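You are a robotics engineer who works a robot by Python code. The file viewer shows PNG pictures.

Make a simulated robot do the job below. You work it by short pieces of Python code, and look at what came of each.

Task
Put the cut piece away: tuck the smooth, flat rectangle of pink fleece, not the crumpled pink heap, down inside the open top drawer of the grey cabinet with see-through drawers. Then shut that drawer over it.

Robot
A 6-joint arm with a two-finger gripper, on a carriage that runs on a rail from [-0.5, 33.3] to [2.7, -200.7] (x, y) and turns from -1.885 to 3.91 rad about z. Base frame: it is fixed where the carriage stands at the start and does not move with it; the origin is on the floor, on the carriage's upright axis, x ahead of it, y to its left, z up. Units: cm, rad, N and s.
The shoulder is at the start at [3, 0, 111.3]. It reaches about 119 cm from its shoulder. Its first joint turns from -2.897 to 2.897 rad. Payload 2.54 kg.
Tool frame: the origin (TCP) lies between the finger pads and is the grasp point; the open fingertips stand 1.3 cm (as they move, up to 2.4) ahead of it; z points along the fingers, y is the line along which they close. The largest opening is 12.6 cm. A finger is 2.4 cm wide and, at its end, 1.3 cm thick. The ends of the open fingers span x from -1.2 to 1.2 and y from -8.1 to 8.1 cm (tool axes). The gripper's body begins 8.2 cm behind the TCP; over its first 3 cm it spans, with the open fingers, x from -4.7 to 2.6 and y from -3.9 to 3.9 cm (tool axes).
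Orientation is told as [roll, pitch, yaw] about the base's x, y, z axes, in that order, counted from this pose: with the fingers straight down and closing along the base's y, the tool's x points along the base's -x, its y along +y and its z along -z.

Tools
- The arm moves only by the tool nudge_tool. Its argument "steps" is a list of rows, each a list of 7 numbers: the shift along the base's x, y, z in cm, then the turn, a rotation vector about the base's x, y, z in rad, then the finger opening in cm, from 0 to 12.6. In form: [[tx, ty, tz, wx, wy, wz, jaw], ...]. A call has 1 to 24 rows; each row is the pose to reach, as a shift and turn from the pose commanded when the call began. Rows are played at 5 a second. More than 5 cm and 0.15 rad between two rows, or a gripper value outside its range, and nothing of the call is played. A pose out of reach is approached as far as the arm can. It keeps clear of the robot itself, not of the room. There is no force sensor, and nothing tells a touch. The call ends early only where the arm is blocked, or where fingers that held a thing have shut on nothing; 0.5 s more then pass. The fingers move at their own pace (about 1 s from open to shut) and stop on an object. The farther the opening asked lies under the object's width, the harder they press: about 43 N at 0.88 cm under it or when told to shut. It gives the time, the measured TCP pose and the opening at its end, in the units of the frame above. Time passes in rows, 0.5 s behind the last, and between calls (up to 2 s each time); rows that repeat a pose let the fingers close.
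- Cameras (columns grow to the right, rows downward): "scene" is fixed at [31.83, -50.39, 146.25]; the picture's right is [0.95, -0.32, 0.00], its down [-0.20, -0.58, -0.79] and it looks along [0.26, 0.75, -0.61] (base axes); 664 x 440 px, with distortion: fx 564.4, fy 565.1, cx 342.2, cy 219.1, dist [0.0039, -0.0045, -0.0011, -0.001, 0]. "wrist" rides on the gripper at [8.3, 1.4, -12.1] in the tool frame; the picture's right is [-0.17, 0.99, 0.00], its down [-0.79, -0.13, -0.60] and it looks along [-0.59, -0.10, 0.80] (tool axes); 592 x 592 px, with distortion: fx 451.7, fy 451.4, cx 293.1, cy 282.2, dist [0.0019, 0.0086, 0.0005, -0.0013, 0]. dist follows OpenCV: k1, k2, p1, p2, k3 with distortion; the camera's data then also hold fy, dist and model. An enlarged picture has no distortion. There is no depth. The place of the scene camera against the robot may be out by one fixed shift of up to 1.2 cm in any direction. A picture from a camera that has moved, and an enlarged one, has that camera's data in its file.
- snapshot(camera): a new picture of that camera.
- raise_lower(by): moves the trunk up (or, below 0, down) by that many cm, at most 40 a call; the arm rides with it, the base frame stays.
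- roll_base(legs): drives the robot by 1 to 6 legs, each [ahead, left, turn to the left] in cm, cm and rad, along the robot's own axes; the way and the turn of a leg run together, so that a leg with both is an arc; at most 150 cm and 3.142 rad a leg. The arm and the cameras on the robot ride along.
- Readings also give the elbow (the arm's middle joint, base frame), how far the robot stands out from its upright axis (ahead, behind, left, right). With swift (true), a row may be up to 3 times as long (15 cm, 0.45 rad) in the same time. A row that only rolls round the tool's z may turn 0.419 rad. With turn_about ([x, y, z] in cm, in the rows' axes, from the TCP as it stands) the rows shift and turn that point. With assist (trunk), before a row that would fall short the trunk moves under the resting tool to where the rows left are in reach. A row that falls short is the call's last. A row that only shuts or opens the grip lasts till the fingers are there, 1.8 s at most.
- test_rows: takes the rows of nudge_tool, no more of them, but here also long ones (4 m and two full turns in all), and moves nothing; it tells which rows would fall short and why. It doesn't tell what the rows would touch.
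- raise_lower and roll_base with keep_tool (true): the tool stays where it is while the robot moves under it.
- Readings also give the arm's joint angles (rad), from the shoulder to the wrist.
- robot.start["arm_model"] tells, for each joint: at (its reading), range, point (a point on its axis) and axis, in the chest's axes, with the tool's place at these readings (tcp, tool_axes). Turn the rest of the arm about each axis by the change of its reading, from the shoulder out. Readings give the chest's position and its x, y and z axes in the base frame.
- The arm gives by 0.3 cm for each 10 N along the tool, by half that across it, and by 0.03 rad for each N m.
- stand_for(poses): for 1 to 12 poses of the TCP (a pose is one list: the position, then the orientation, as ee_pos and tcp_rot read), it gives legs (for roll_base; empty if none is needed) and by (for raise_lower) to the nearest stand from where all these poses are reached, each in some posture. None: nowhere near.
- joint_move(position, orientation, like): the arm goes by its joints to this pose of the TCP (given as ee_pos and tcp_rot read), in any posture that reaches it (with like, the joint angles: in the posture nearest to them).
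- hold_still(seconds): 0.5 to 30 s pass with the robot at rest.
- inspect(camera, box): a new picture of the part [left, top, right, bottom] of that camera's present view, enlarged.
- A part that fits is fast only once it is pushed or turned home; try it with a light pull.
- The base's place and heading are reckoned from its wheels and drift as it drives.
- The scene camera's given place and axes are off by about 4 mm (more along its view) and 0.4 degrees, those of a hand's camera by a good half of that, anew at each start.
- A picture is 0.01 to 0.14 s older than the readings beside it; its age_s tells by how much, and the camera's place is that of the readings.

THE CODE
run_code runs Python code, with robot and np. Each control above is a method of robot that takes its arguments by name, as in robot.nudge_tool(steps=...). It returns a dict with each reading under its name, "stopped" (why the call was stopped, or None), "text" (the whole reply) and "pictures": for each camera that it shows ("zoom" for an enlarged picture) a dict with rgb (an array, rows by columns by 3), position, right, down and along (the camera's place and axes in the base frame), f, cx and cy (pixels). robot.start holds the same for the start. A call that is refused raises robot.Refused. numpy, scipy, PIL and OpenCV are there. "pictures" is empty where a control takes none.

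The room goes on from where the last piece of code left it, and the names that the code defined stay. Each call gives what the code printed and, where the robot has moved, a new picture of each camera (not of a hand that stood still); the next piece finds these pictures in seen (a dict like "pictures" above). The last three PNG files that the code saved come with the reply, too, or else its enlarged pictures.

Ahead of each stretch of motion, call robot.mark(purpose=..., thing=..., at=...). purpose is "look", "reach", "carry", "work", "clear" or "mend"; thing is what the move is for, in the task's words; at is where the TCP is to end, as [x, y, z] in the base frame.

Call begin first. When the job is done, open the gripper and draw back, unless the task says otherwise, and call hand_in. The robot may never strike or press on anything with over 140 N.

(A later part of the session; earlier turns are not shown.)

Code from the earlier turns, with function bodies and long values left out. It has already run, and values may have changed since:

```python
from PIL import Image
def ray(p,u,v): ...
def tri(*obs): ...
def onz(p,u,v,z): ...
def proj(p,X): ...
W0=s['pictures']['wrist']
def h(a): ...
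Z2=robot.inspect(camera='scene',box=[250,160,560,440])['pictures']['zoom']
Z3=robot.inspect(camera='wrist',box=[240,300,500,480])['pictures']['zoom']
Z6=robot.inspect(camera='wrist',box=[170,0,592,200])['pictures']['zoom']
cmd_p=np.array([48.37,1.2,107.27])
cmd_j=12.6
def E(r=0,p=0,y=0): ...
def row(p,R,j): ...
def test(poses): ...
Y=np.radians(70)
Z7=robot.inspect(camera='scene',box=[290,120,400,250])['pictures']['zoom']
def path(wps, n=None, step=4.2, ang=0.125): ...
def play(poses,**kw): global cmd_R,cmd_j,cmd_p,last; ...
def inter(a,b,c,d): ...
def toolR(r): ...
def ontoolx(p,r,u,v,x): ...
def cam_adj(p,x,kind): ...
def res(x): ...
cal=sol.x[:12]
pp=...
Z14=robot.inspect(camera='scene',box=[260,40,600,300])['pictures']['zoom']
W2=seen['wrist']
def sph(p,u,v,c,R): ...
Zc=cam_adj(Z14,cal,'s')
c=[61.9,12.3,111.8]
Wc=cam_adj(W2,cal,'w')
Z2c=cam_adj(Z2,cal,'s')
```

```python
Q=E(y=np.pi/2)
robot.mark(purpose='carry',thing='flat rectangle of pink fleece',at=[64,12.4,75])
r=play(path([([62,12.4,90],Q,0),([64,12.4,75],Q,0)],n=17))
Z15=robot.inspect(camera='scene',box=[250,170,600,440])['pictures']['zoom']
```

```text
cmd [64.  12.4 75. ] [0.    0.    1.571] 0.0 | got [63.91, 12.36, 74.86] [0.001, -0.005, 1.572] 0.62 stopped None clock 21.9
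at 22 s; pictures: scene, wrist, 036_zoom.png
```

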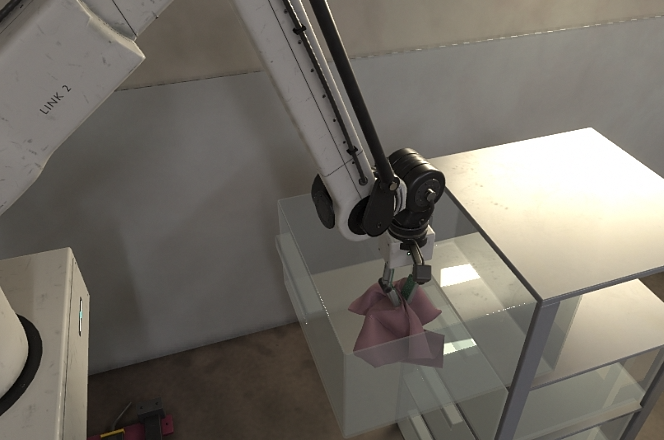

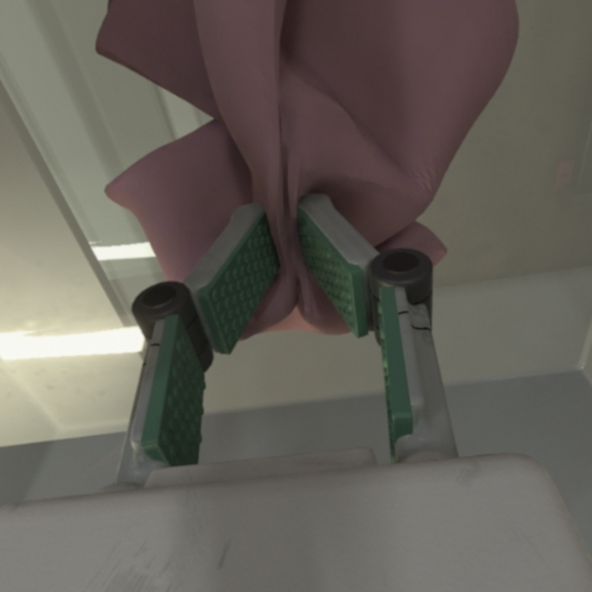

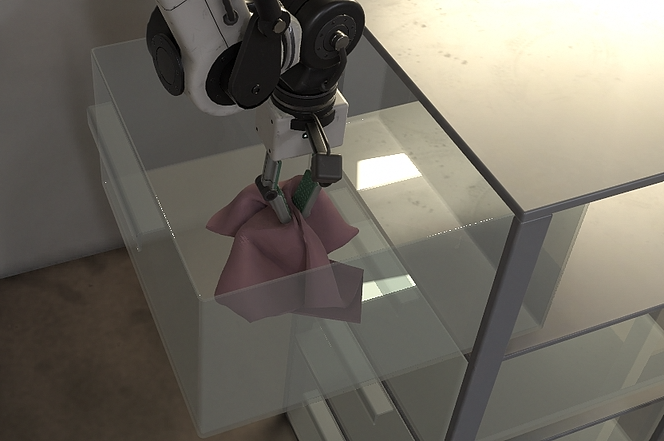

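```python
robot.mark(purpose='clear',thing='flat rectangle of pink fleece',at=[59,12.4,95])
cmd_j_old=cmd_j;cmd_j=7
pp=[(cmd_p.copy(),Q,7)]+path([([63.7,12.4,84],Q,7),([59,12.4,95],E(y=1.15),7)],n=9)
r=play(pp)
Z16=robot.inspect(camera='scene',box=[250,170,600,440])['pictures']['zoom']
test([([43,12,93.5],E(p=0.12),2),([41.2,12,90],E(p=0.15),2),([41.2,12,85.6],E(p=0.15),2),([50,12,85.6],E(p=0.0),2),([72.5,12,85.6],E(),2)])
```

```text
cmd [59.  12.4 95. ] [0.   0.   1.15] 7.0 | got [58.9, 12.42, 95.03] [-0.002, -0.001, 1.151] 6.83 stopped None clock 25.2
every row is in reach
at 25 s; pictures: scene, wrist, 039_zoom.png
```

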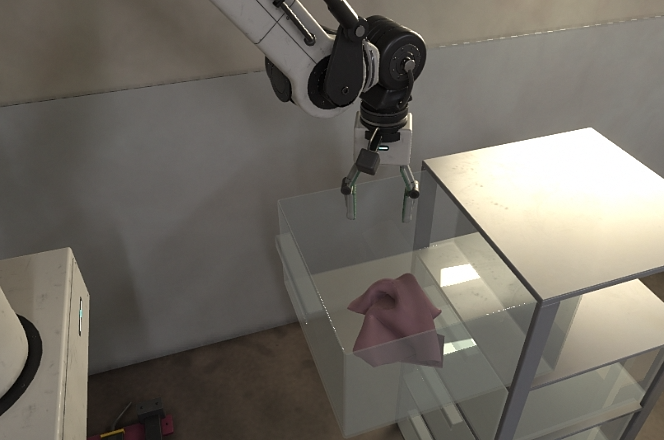

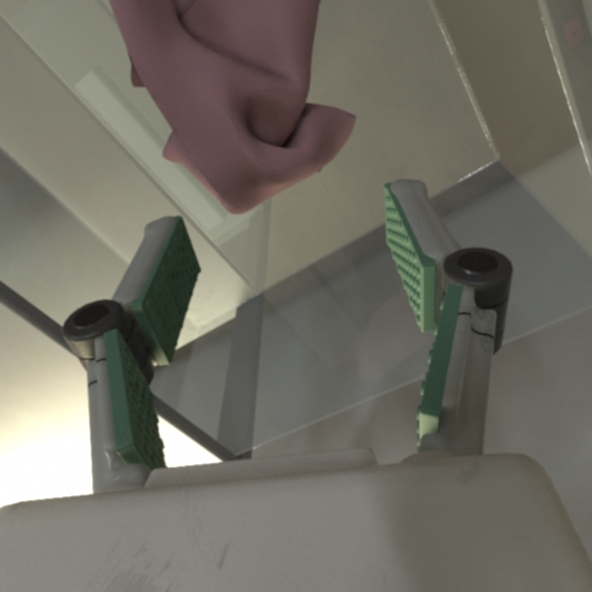

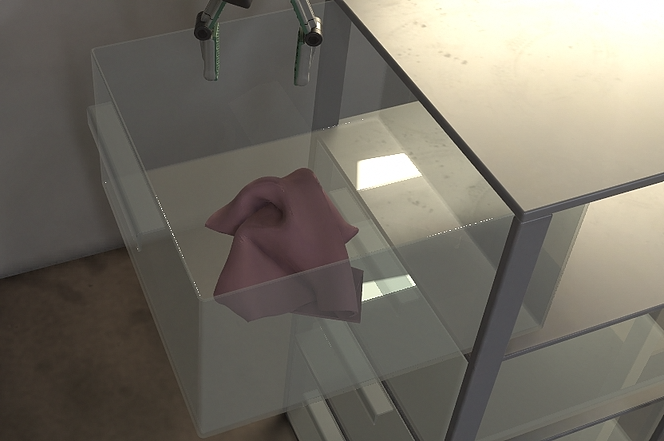

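```python
robot.mark(purpose='reach',thing='top drawer of the grey cabinet',at=[41.3,12,85.6])
pp=path([([46,12,94],E(p=0.1,y=0.35),4),([41.3,12,90.5],E(p=0.15,y=0.03),3),([41.3,12,85.6],E(p=0.15),3)],n=14)
t=robot.test_rows(steps=[[float(x) for x in row(*q)] for q in pp]);print(t['text'])
assert 'every row' in t['text']
r=play(pp)
if not r['stopped'] and np.linalg.norm(np.array(r['ee_pos'])-cmd_p)<0.5:
    robot.mark(purpose='work',thing='top drawer of the grey cabinet',at=[70,12,85.6])
    r=play(path([([52,12,85.6],E(p=0.03),3),([70,12,85.6],E(),3)],n=19))
Z17=robot.inspect(camera='scene',box=[390,140,600,320])['pictures']['zoom']
```

```text
every row is in reach
cmd [41.3 12.  85.6] [ 0.    0.15 -0.  ] 3.0 | got [41.28, 11.84, 85.69] [-0.002, 0.148, -0.002] 2.79 stopped None clock 28.8
cmd [70.  12.  85.6] [0. 0. 0.] 3.0 | got [69.84, 11.96, 85.47] [0.0, 0.002, 0.007] 2.79 stopped None clock 33.2
at 33 s; pictures: scene, wrist, 045_zoom.png
```

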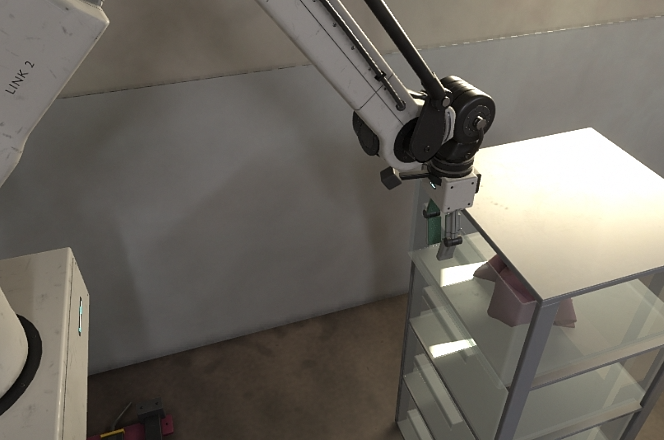

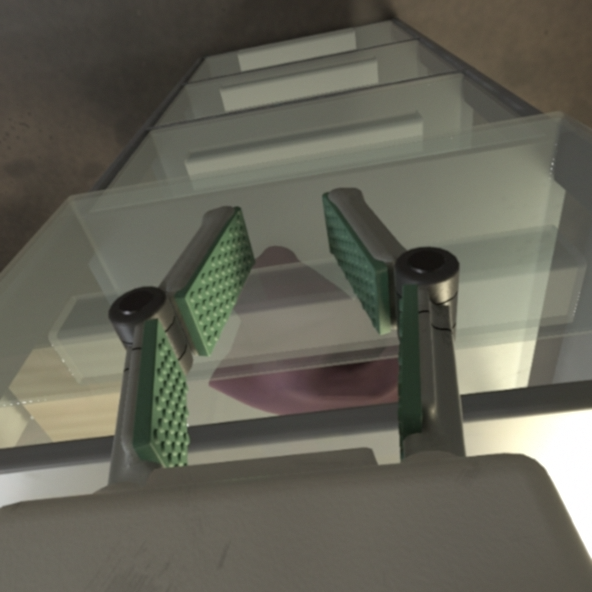

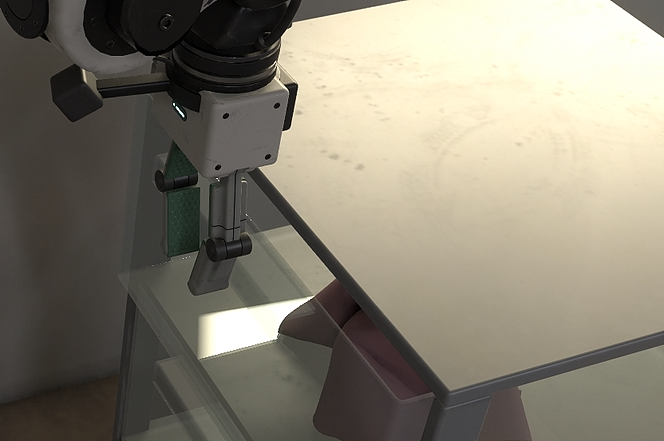

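```python
Z18=robot.inspect(camera='scene',box=[480,275,590,348])['pictures']['zoom']
Z19=robot.inspect(camera='scene',box=[450,350,570,430])['pictures']['zoom']
Z17c=cam_adj(Z17,cal,'s')
print(onz(Z17c,402,400,86.48),onz(Z17c,445,394,87.75))
```

```text
[74.35 -5.89 86.48] [76.04 -7.23 87.75]
at 33 s; pictures: 047_zoom.png, 048_zoom.png
```

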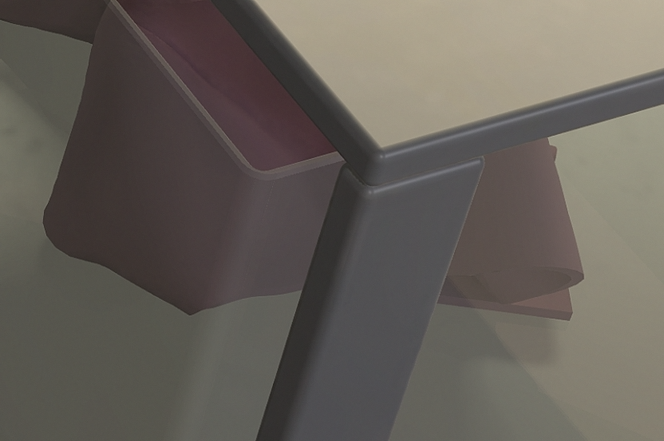

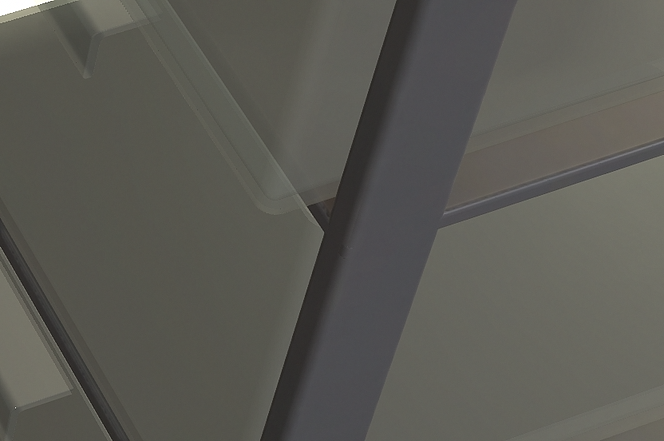

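```python
Z18c=cam_adj(Z18,cal,'s');print(onz(Z18c,252,178,86.48),onz(Z18c,380,155,87.75))
robot.mark(purpose='work',thing='top drawer of the grey cabinet',at=[72.1,12,85.6])
r=play(path([([72.1,12,85.6],E(),3)],n=5))
Z20=robot.inspect(camera='scene',box=[480,275,590,348])['pictures']['zoom']
Z21=robot.inspect(camera='scene',box=[450,350,570,430])['pictures']['zoom']
```

```text
[73.99 -5.98 86.48] [76.33 -7.26 87.75]
cmd [72.1 12.  85.6] [0. 0. 0.] 3.0 | got [72.0, 12.08, 85.54] [0.0, 0.006, 0.007] 2.79 stopped None clock 34.6
at 35 s; pictures: scene, wrist, 050_zoom.png, 051_zoom.png
```

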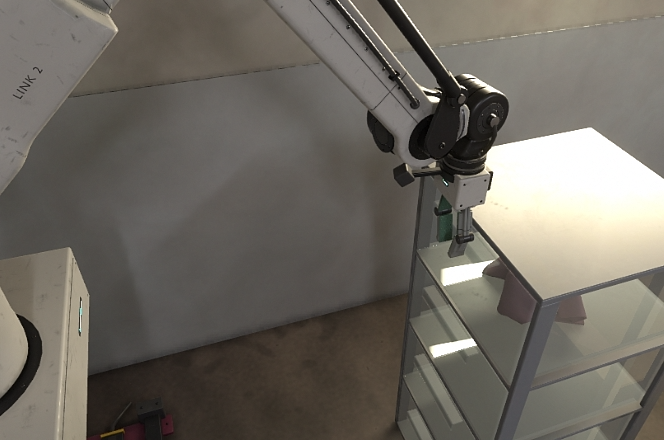

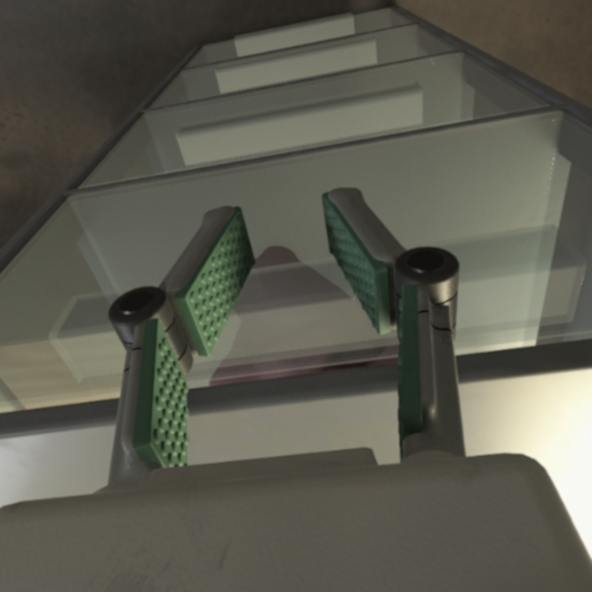

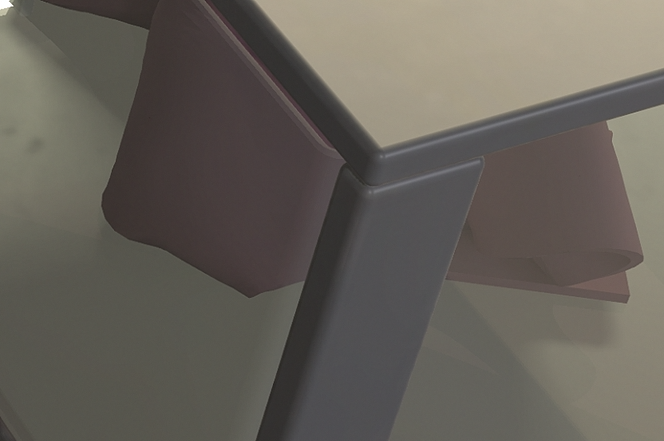

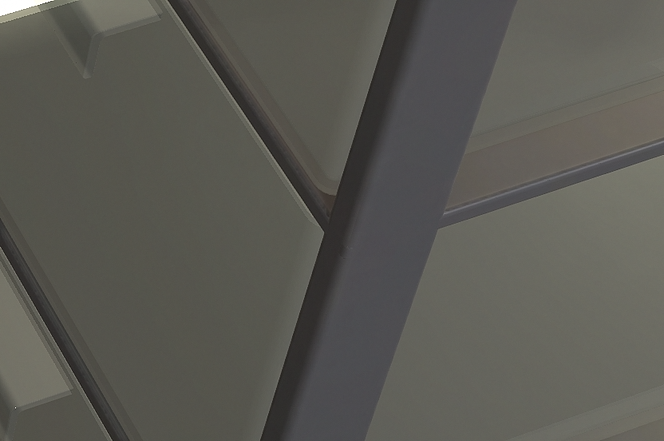

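```python
Z20c=cam_adj(Z20,cal,'s');Z21c=cam_adj(Z21,cal,'s')
print('top rim outer',onz(Z20c,196,5,86.48),onz(Z20c,318,153,86.48))
print('2nd rim outer',onz(Z21c,162,3,65.2),onz(Z21c,322,236,65.2))
Z22=robot.inspect(camera='wrist',box=[40,20,260,240])['pictures']['zoom']
Z23=robot.inspect(camera='wrist',box=[380,0,592,212])['pictures']['zoom']
def enh(p,name,k=1):
    a=p['rgb'].astype(float);lo,hi=np.percentile(a,[0.5,99]);im=Image.fromarray(np.clip((a-lo)/(hi-lo)*255,0,255).astype('uint8'));im.resize((int(im.width*k),int(im.height*k)),Image.LANCZOS).save(name)
enh(Z21,'a.png',2);enh(Z22,'b.png',1.5);enh(Z23,'c.png',1.5)
```

```text
top rim outer [75.94 -0.43 86.48] [75.94 -5.78 86.48]
2nd rim outer [75.71  2.82 65.2 ] [75.89 -6.52 65.2 ]
at 35 s; pictures: a.png, b.png, c.png
```

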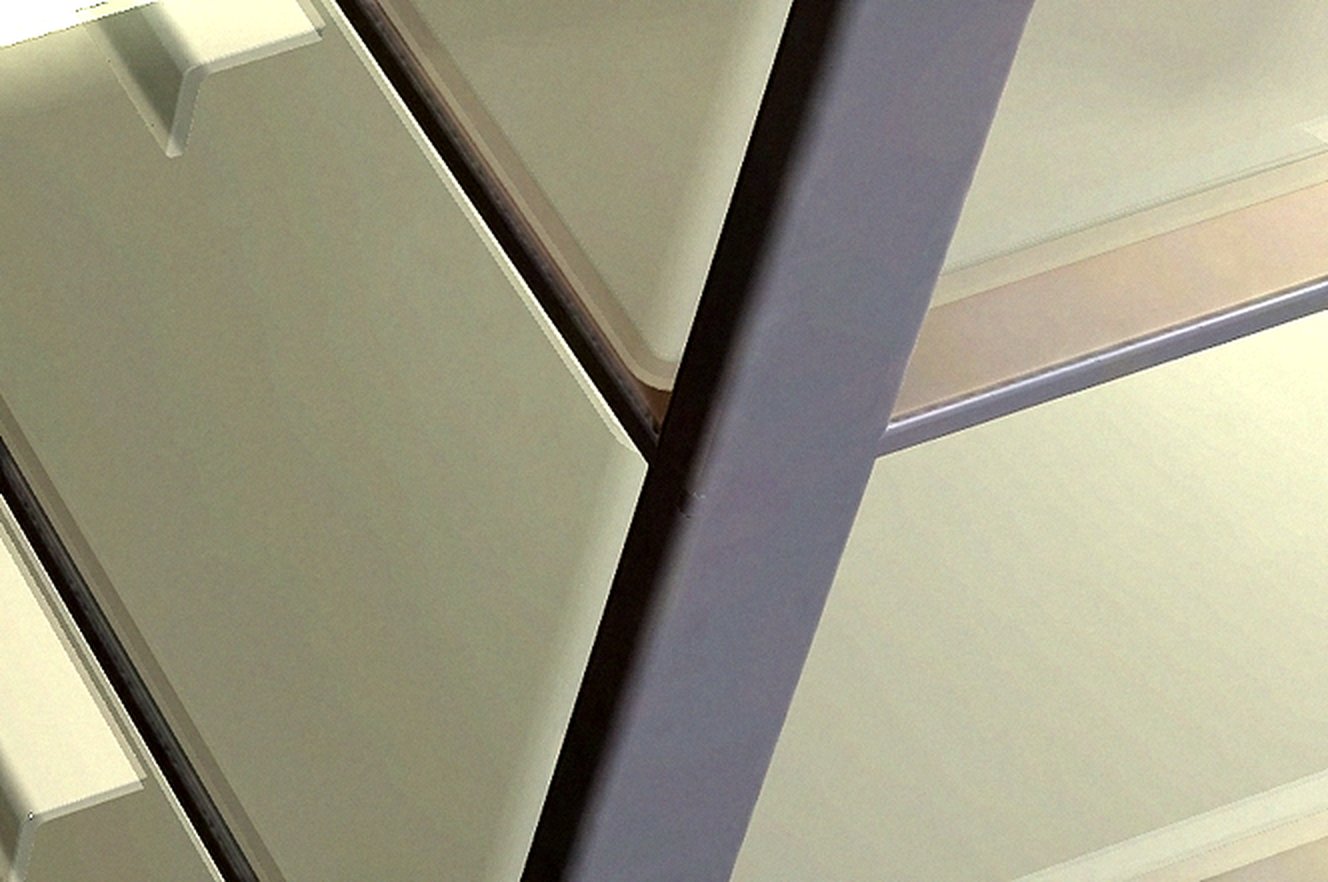

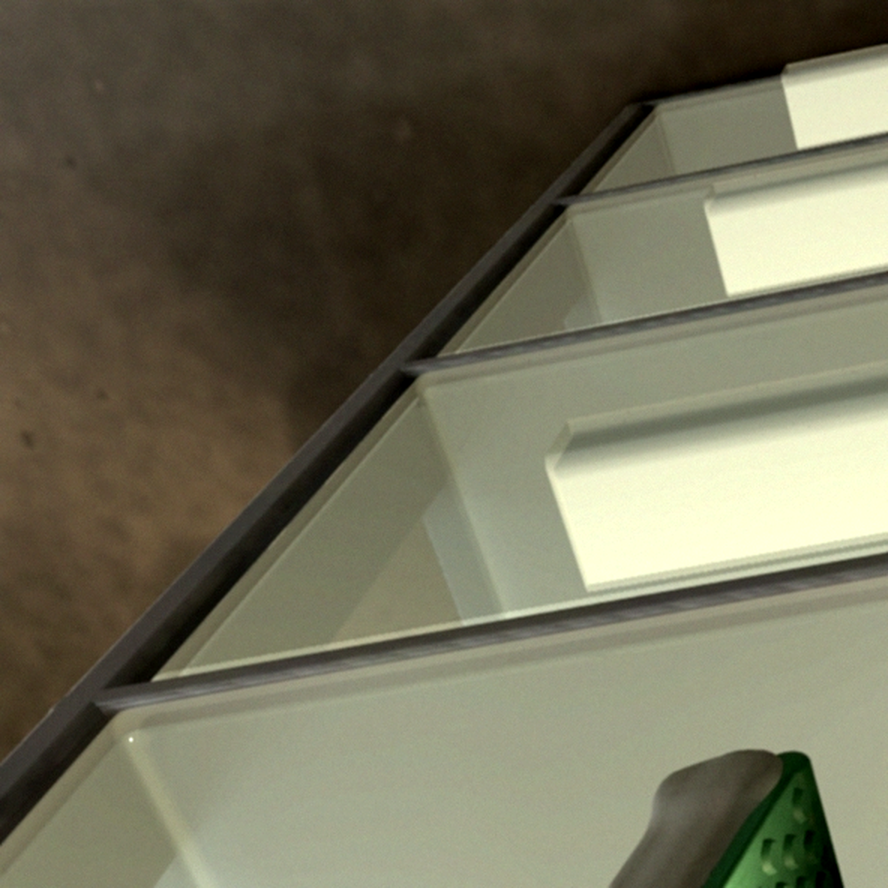

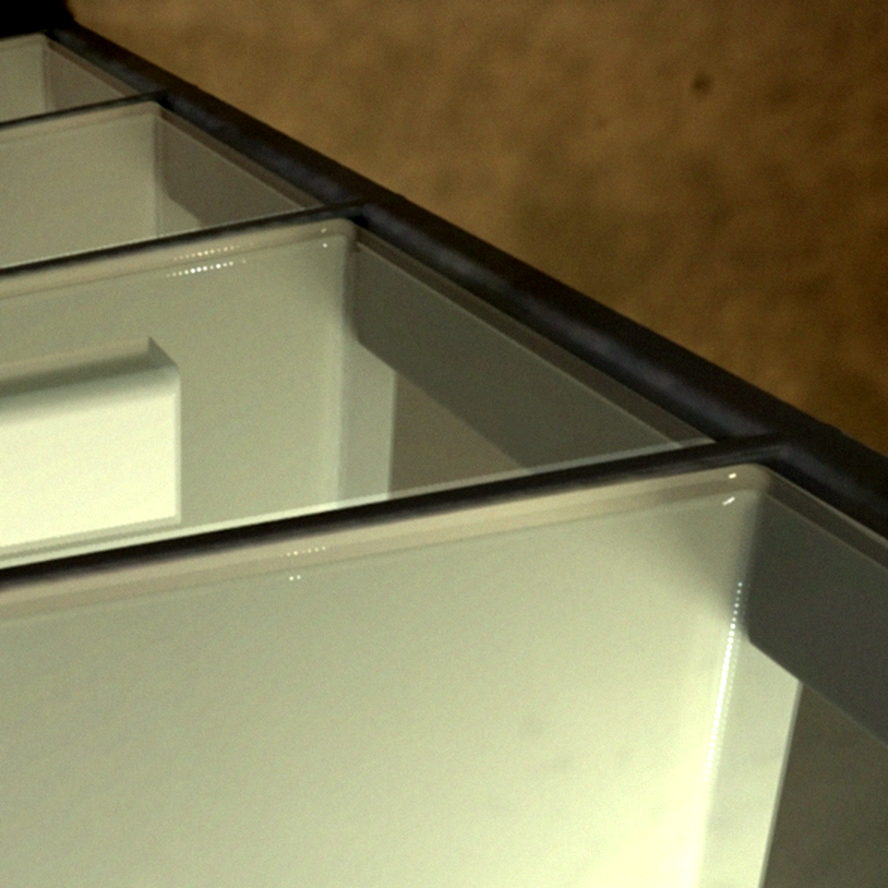

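```python
robot.mark(purpose='clear',thing='top drawer of the grey cabinet',at=[55,12,99])
r=play(path([([67,12,86.8],E(),4),([55,12,99],E(),12.6)],n=9))
Z24=robot.inspect(camera='scene',box=[370,120,664,440])['pictures']['zoom']
Z25=robot.inspect(camera='scene',box=[480,275,590,348])['pictures']['zoom']
```

```text
cmd [55. 12. 99.] [0. 0. 0.] 12.6 | got [54.86, 11.82, 98.98] [0.003, -0.002, -0.003] 12.46 stopped None clock 37.0
at 37 s; pictures: scene, wrist, 056_zoom.png, 057_zoom.png
```

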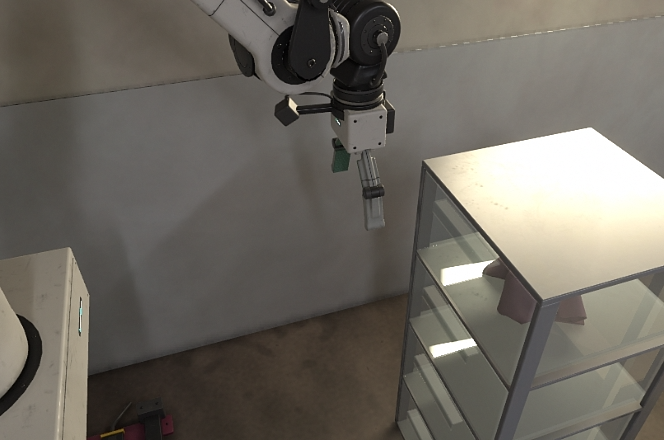

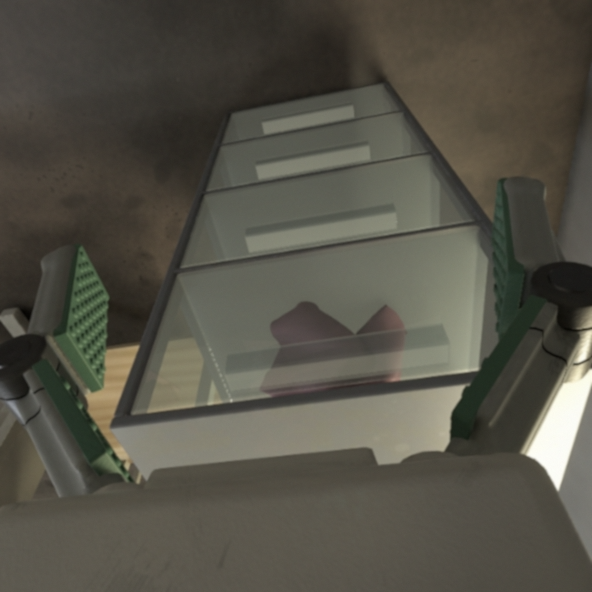

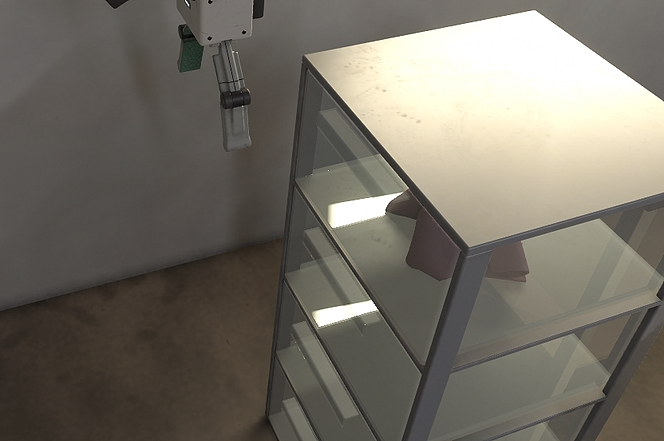

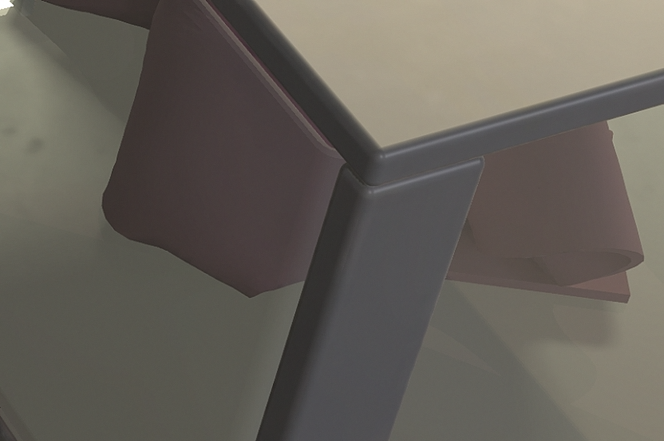

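Request:
hand_in()

```text
Handed in.
```

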